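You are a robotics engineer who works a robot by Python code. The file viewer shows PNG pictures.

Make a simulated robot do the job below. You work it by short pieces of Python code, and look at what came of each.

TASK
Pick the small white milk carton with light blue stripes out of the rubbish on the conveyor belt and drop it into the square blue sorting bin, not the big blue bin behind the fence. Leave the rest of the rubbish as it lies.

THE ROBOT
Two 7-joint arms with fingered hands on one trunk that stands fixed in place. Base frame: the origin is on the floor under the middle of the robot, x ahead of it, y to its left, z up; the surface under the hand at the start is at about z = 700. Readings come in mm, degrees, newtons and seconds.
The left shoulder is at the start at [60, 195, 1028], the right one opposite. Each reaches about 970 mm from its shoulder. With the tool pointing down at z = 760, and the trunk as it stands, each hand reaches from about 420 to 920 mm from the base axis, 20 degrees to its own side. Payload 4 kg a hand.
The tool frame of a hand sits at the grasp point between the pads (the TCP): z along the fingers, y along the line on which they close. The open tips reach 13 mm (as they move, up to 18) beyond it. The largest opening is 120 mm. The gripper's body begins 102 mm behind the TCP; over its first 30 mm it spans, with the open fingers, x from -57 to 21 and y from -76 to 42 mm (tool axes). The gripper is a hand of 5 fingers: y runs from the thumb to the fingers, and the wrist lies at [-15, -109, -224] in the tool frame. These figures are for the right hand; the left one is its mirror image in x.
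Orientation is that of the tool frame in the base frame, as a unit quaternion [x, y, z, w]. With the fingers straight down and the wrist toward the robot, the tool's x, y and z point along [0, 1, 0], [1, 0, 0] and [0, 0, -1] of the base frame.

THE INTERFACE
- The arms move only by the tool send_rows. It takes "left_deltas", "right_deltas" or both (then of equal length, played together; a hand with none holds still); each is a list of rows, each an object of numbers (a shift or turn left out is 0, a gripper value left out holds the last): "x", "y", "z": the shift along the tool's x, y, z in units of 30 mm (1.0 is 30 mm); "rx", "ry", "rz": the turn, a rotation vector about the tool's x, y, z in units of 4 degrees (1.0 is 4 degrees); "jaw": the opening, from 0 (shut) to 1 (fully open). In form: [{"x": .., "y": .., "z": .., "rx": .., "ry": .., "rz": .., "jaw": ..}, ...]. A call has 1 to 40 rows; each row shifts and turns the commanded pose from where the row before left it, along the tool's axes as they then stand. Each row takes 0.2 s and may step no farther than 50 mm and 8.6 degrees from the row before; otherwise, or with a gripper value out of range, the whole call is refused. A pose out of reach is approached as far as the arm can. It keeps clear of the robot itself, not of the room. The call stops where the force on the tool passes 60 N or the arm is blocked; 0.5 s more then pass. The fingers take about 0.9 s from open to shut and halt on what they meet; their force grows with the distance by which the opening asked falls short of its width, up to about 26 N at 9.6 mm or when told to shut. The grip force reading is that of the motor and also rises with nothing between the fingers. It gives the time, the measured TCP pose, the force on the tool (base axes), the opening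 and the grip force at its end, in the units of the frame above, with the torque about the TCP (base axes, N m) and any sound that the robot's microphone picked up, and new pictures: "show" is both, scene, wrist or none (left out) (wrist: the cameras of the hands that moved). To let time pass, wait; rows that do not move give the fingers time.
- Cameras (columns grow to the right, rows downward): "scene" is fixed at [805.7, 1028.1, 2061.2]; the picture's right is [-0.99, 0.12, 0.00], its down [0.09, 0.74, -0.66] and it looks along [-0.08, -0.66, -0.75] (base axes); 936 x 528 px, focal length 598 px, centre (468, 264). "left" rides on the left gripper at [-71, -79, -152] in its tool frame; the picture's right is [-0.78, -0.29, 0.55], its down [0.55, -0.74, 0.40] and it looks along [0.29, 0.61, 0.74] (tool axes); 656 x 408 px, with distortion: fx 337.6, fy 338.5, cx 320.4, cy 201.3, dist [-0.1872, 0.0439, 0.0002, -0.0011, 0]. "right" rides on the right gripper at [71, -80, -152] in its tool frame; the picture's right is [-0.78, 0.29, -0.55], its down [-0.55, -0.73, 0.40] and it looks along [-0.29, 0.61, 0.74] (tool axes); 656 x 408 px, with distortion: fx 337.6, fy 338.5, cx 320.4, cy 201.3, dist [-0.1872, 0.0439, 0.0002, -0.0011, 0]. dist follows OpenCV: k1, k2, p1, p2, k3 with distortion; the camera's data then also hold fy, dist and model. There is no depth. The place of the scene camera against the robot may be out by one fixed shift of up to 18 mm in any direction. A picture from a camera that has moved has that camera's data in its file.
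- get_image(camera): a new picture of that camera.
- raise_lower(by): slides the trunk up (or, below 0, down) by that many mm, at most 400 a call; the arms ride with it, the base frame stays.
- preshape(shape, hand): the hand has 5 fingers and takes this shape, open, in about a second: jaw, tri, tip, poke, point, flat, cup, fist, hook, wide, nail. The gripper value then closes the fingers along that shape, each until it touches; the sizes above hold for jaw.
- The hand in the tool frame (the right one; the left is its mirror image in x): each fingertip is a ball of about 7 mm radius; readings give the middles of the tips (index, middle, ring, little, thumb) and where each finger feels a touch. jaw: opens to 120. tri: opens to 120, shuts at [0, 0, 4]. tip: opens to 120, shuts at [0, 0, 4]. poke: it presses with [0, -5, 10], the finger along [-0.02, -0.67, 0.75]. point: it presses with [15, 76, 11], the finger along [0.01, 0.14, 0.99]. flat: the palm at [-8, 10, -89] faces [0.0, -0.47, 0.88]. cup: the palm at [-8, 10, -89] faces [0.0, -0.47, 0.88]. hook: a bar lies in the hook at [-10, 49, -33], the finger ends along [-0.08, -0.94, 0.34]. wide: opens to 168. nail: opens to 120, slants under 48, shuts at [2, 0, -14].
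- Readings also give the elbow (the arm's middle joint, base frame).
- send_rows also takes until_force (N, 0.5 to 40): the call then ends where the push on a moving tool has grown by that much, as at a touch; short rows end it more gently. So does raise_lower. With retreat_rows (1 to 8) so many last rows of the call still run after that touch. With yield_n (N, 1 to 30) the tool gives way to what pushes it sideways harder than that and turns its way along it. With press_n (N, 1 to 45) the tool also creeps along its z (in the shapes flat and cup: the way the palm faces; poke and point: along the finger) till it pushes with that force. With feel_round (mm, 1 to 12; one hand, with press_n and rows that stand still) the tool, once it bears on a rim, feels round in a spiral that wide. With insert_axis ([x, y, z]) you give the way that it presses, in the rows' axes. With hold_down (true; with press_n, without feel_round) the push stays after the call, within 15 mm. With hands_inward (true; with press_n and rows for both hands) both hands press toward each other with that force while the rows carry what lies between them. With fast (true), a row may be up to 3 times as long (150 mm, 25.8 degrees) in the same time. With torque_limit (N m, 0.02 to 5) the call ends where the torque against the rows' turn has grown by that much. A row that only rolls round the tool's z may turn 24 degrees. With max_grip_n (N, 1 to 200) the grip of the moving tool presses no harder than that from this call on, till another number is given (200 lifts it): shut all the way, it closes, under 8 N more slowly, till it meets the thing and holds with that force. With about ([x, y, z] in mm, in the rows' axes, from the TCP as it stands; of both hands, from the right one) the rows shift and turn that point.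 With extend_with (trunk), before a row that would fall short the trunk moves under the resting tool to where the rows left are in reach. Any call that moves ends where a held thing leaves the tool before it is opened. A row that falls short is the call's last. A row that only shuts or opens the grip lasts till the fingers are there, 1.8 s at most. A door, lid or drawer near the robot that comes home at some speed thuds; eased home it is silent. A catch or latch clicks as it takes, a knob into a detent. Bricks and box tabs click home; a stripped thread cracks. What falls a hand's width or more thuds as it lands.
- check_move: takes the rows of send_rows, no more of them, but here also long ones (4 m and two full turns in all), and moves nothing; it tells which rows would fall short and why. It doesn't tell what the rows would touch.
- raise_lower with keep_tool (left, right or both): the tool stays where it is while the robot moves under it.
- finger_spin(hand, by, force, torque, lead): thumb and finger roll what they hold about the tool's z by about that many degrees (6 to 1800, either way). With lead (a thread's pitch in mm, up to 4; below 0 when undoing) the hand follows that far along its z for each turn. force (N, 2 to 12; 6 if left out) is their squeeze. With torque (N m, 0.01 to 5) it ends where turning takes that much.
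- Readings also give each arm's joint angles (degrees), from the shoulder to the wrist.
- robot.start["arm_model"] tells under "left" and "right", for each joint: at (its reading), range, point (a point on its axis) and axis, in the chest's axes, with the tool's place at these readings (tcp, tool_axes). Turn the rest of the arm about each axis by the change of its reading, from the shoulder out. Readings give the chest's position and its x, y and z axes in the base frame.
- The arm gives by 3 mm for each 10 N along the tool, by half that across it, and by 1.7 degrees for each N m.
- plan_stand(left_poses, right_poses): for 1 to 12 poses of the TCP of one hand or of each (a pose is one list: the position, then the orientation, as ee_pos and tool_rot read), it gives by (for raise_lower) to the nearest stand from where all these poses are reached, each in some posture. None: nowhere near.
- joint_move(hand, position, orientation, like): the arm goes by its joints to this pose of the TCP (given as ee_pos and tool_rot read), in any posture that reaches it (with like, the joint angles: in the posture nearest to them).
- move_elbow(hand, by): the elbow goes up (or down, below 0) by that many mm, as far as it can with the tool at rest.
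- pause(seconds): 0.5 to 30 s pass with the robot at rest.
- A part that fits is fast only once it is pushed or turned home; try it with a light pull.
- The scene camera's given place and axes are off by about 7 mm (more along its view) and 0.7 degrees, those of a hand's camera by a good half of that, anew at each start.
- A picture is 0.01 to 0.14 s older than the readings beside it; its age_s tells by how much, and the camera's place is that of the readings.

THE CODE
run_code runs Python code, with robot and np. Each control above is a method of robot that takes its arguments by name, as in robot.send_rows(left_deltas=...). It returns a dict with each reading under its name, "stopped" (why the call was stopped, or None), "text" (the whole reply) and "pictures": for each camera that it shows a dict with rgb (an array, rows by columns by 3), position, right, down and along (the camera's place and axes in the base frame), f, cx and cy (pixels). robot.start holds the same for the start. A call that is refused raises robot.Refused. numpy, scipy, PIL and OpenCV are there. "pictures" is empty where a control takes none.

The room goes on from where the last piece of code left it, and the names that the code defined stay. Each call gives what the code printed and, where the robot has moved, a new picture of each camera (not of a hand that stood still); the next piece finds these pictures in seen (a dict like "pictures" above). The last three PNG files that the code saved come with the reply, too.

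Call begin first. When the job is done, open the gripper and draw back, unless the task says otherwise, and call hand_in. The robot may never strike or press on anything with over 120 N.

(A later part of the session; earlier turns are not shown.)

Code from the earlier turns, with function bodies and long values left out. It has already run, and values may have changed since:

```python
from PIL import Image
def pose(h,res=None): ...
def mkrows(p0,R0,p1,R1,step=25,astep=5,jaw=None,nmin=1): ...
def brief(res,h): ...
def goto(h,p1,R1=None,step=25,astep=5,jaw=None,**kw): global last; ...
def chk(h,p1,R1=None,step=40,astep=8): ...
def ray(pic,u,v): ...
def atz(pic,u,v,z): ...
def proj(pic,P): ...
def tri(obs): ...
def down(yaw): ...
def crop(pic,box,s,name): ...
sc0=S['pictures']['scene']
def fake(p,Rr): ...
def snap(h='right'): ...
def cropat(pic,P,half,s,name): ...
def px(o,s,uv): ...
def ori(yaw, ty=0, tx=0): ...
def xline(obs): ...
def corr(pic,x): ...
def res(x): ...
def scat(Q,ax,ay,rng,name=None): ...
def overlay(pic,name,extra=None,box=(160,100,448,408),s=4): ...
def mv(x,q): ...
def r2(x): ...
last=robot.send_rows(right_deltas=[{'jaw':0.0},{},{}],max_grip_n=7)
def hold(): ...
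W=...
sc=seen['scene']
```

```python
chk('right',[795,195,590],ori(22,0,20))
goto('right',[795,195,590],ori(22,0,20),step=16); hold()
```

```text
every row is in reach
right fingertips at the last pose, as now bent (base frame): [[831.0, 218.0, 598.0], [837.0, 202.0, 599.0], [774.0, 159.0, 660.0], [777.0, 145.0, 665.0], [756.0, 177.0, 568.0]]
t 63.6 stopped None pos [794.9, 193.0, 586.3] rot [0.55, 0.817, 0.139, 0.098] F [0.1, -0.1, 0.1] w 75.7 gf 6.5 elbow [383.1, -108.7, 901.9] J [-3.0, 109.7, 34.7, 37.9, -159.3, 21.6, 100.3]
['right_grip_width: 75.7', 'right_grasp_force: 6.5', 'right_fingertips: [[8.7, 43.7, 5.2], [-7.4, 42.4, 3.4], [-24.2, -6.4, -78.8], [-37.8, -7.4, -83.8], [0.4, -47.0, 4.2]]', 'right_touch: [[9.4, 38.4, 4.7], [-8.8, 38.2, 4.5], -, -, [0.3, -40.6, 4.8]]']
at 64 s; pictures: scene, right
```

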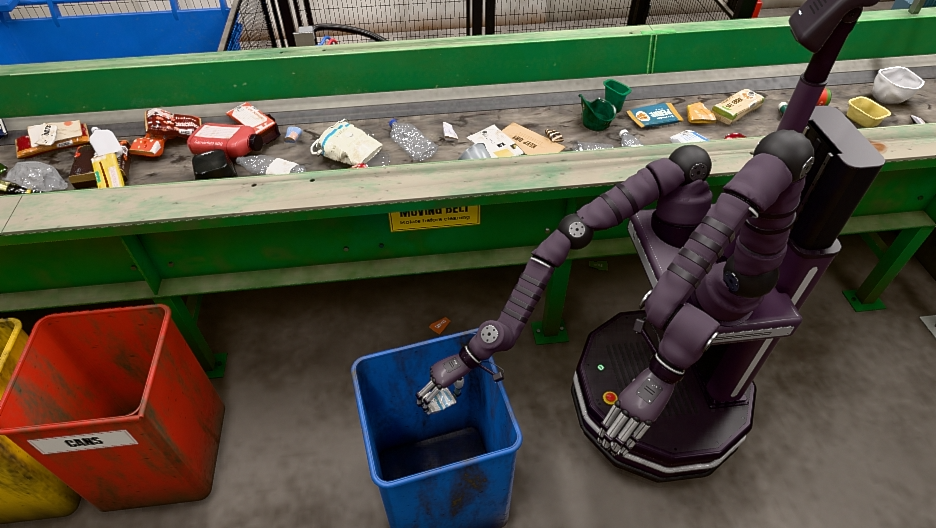

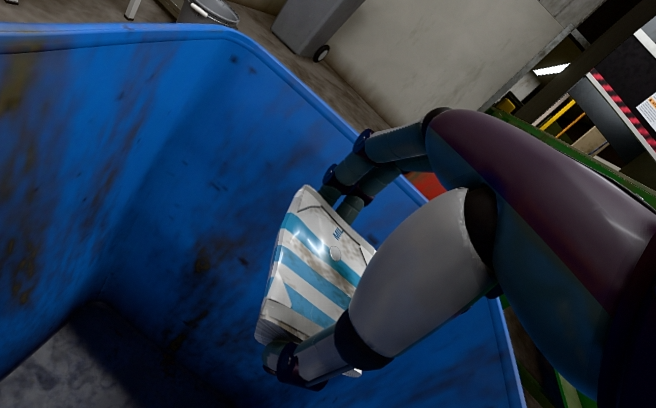

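```python
last=robot.send_rows(right_deltas=[{'jaw':1.0},{},{},{},{}]); brief(last,'right'); hold()
print([l for l in last['text'].split('\n') if not l.startswith(('left','right'))])
```

```text
t 65.9 stopped None pos [795.0, 193.2, 586.5] rot [0.551, 0.817, 0.14, 0.1] F [0.1, -0.1, -0.4] w 115.6 gf 0.2 elbow [383.1, -108.7, 901.9] J [-3.0, 109.7, 34.8, 37.9, -159.4, 21.6, 100.4]
['right_grip_width: 115.6', 'right_grasp_force: 0.2', 'right_fingertips: [[8.9, 67.1, 3.3], [-8.0, 67.2, 5.4], [-24.2, -9.2, -65.7], [-36.0, -9.7, -74.3], [-0.3, -67.2, 1.4]]', 'heard: thud']
['clock: 65.9', 'trunk travel left (down, up): [-450.0, 140.0]', 'chest position: [3.0, 0.3, 1026.4]', 'chest axes: [[1.0, 0.0, -0.0021], [0.0, 1.0, -0.0011], [0.0021, 0.0011, 1.0]]', 'heard: thud']
at 66 s; pictures: scene, right
```

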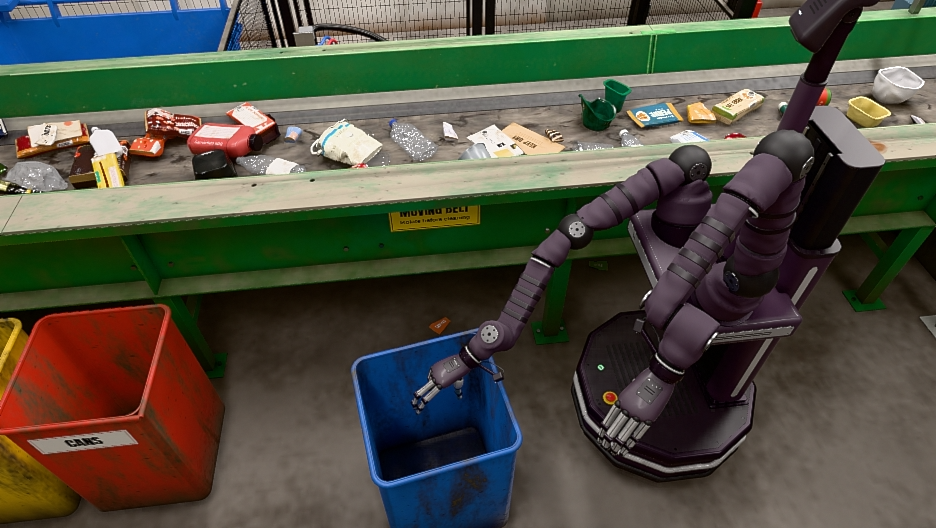

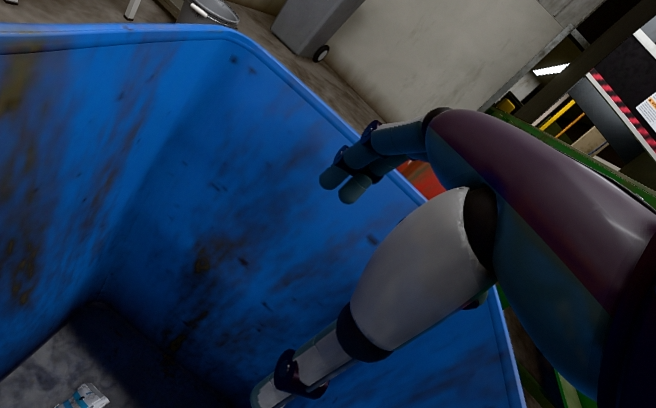

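```python
goto('right',[770,170,800],ori(22,0,15),step=25)
chk('right',[720,100,860],ori(10,0,-5)); goto('right',[720,100,860],ori(10,0,-5),step=25)
vb=snap(); crop(vb,(0,0,656,408),2,'a.png')
chk('right',[560,-80,1000],ori(0,0,0)); goto('right',[560,-80,1000],ori(0,0,0),step=25)
sc=robot.get_image(camera='scene')['pictures']['scene']
Image.fromarray(np.vstack([sc0['rgb'][70:200,280:700],sc['rgb'][70:200,280:700]])).resize((1680,1040),Image.BICUBIC).save('b.png')
```

```text
t 68.3 stopped None pos [770.6, 168.6, 802.7] rot [0.553, 0.823, 0.109, 0.072] F [0.3, 0.1, 0.4] w 113.8 gf 0.1 elbow [406.4, -182.8, 1100.6] J [-2.4, 74.5, 33.4, 77.1, -128.9, 33.8, 87.9]
every row is in reach
right fingertips at the last pose, as now bent (base frame): [[783.0, 120.0, 849.0], [786.0, 103.0, 848.0], [719.0, 75.0, 925.0], [722.0, 62.0, 933.0], [653.0, 88.0, 863.0]]
t 69.9 stopped None pos [720.5, 101.3, 857.2] rot [0.643, 0.765, -0.03, -0.029] F [-0.2, 0.6, 0.1] w 113.8 gf 0.0 elbow [385.4, -194.6, 1167.5] J [-4.6, 63.5, 37.7, 79.7, -88.2, 51.4, 67.1]
every row is in reach
right fingertips at the last pose, as now bent (base frame): [[626.0, -72.0, 997.0], [626.0, -89.0, 997.0], [549.0, -105.0, 1068.0], [549.0, -118.0, 1076.0], [492.0, -81.0, 1000.0]]
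t 73.6 stopped None pos [558.1, -79.4, 999.6] rot [0.706, 0.708, 0.0, 0.001] F [0.8, 0.6, 0.4] w 113.8 gf 0.1 elbow [176.6, -314.4, 1339.5] J [16.5, 14.6, 45.8, 125.9, -76.6, 42.3, 79.0]
at 74 s; pictures: scene, right, a.png, b.png
```

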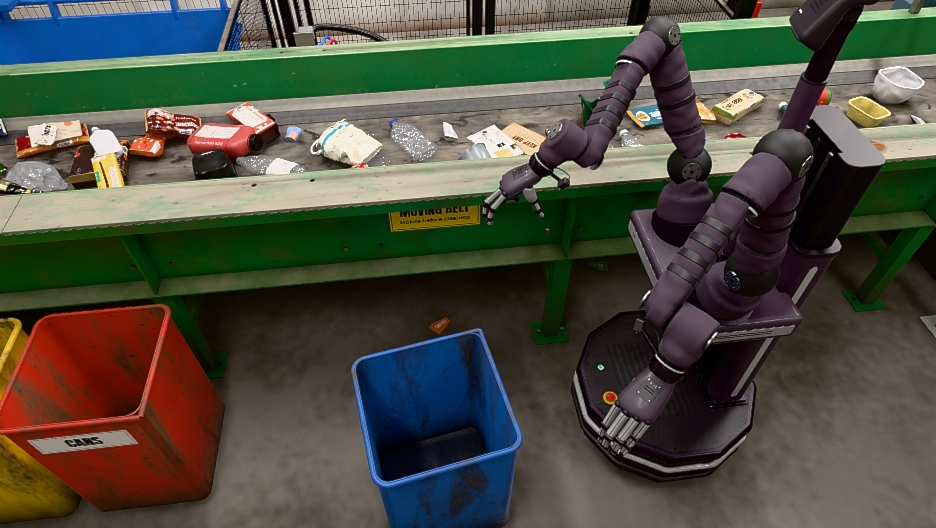

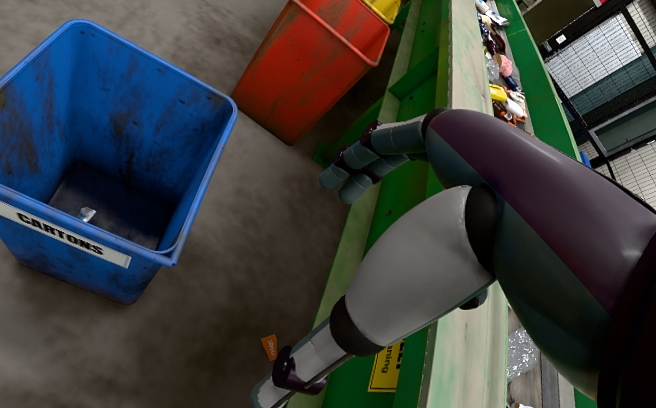

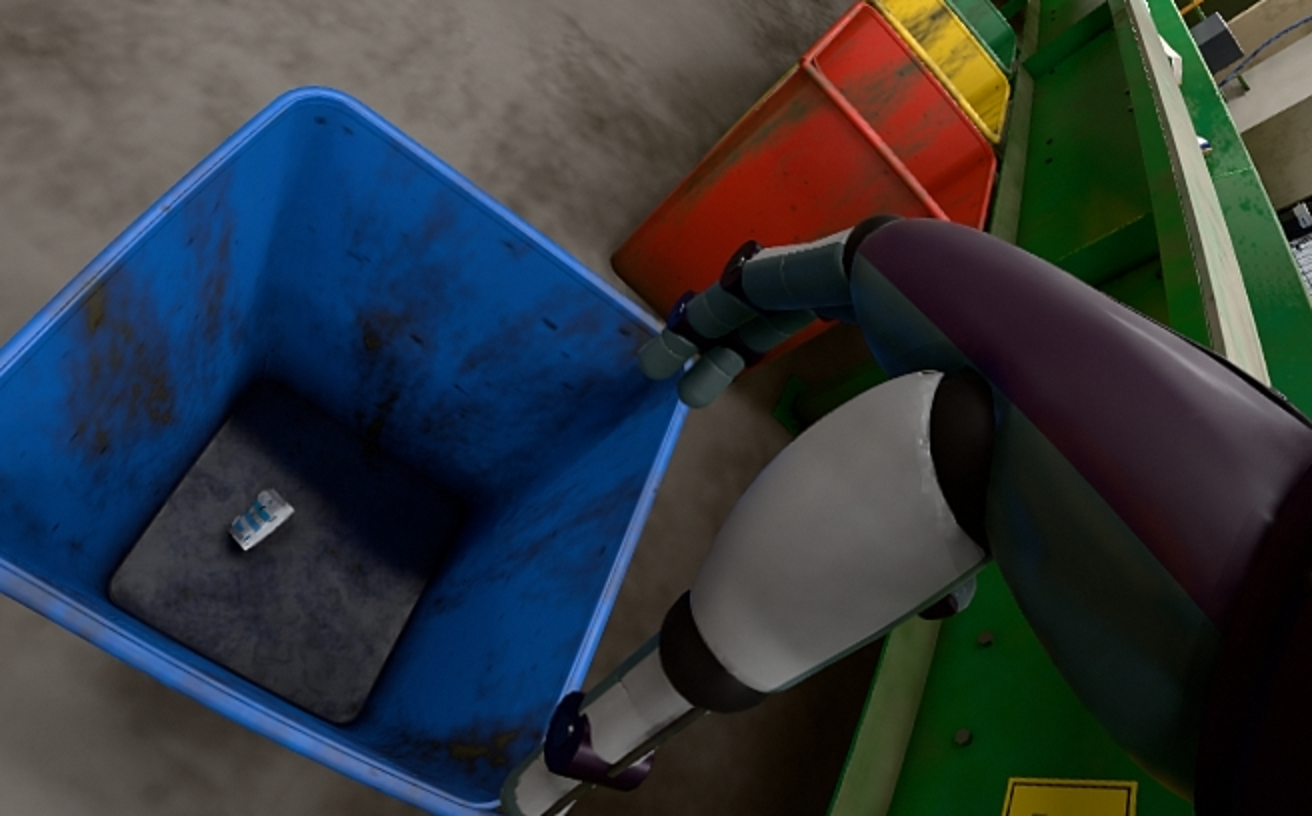

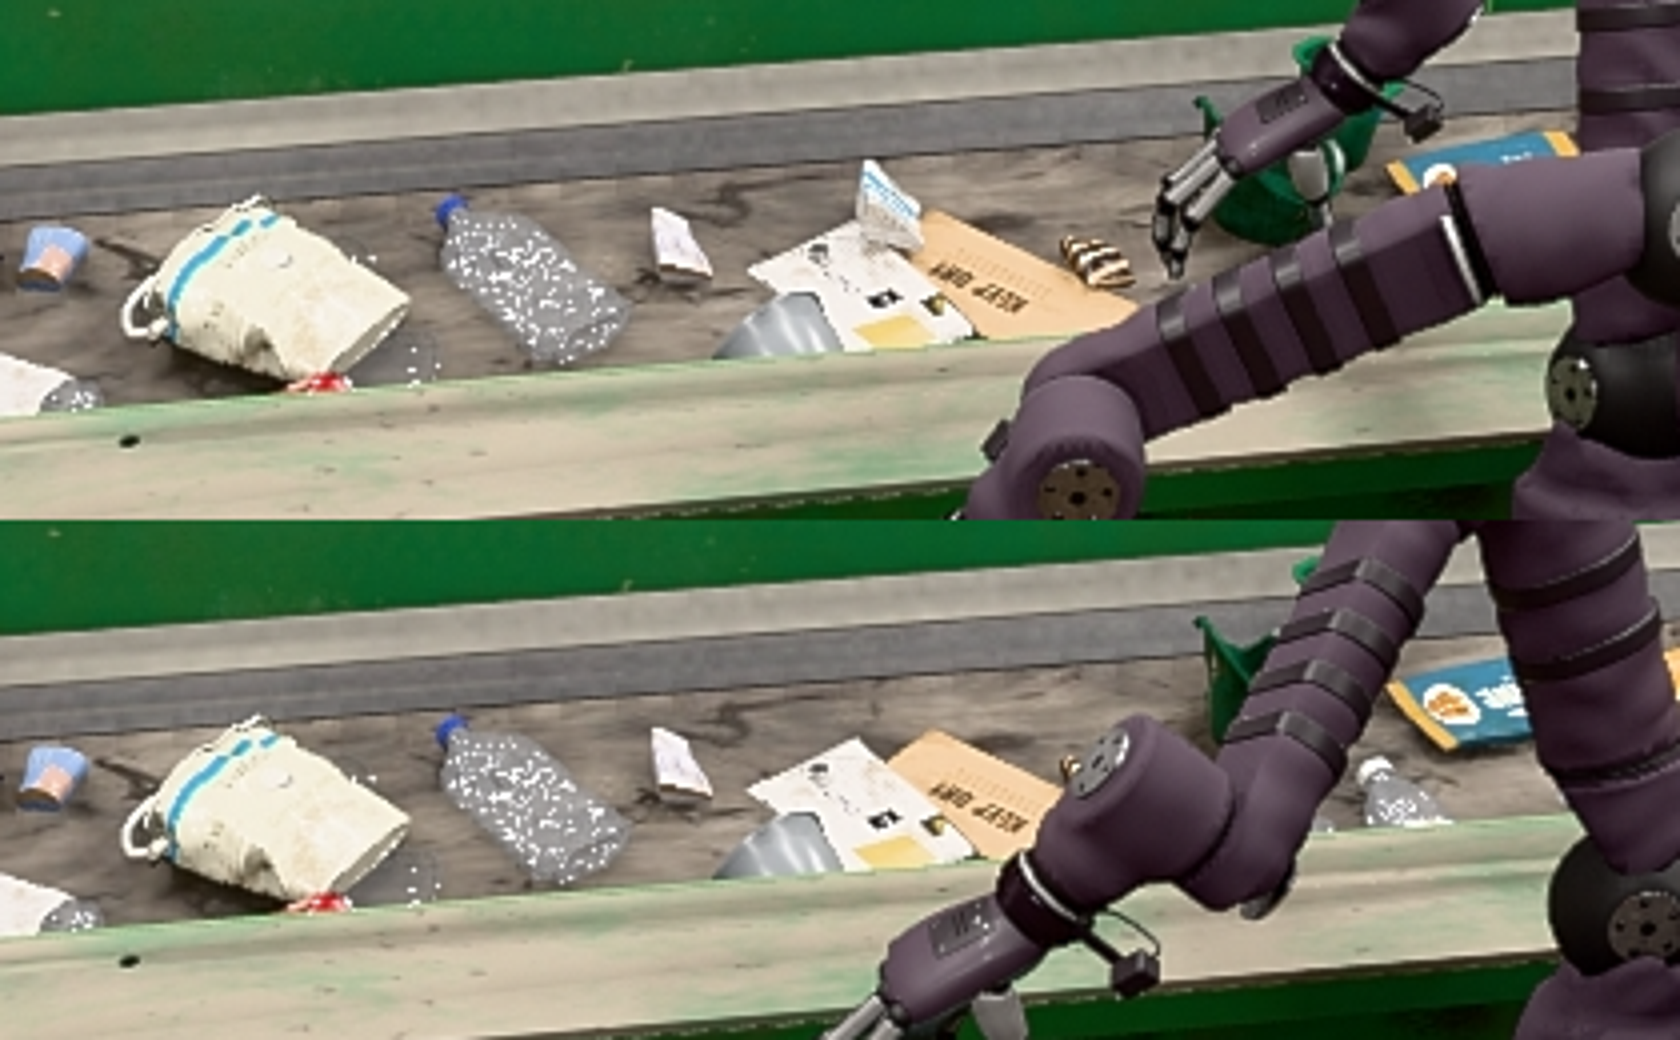

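Request:
hand_in()

```text
Handed in.
```

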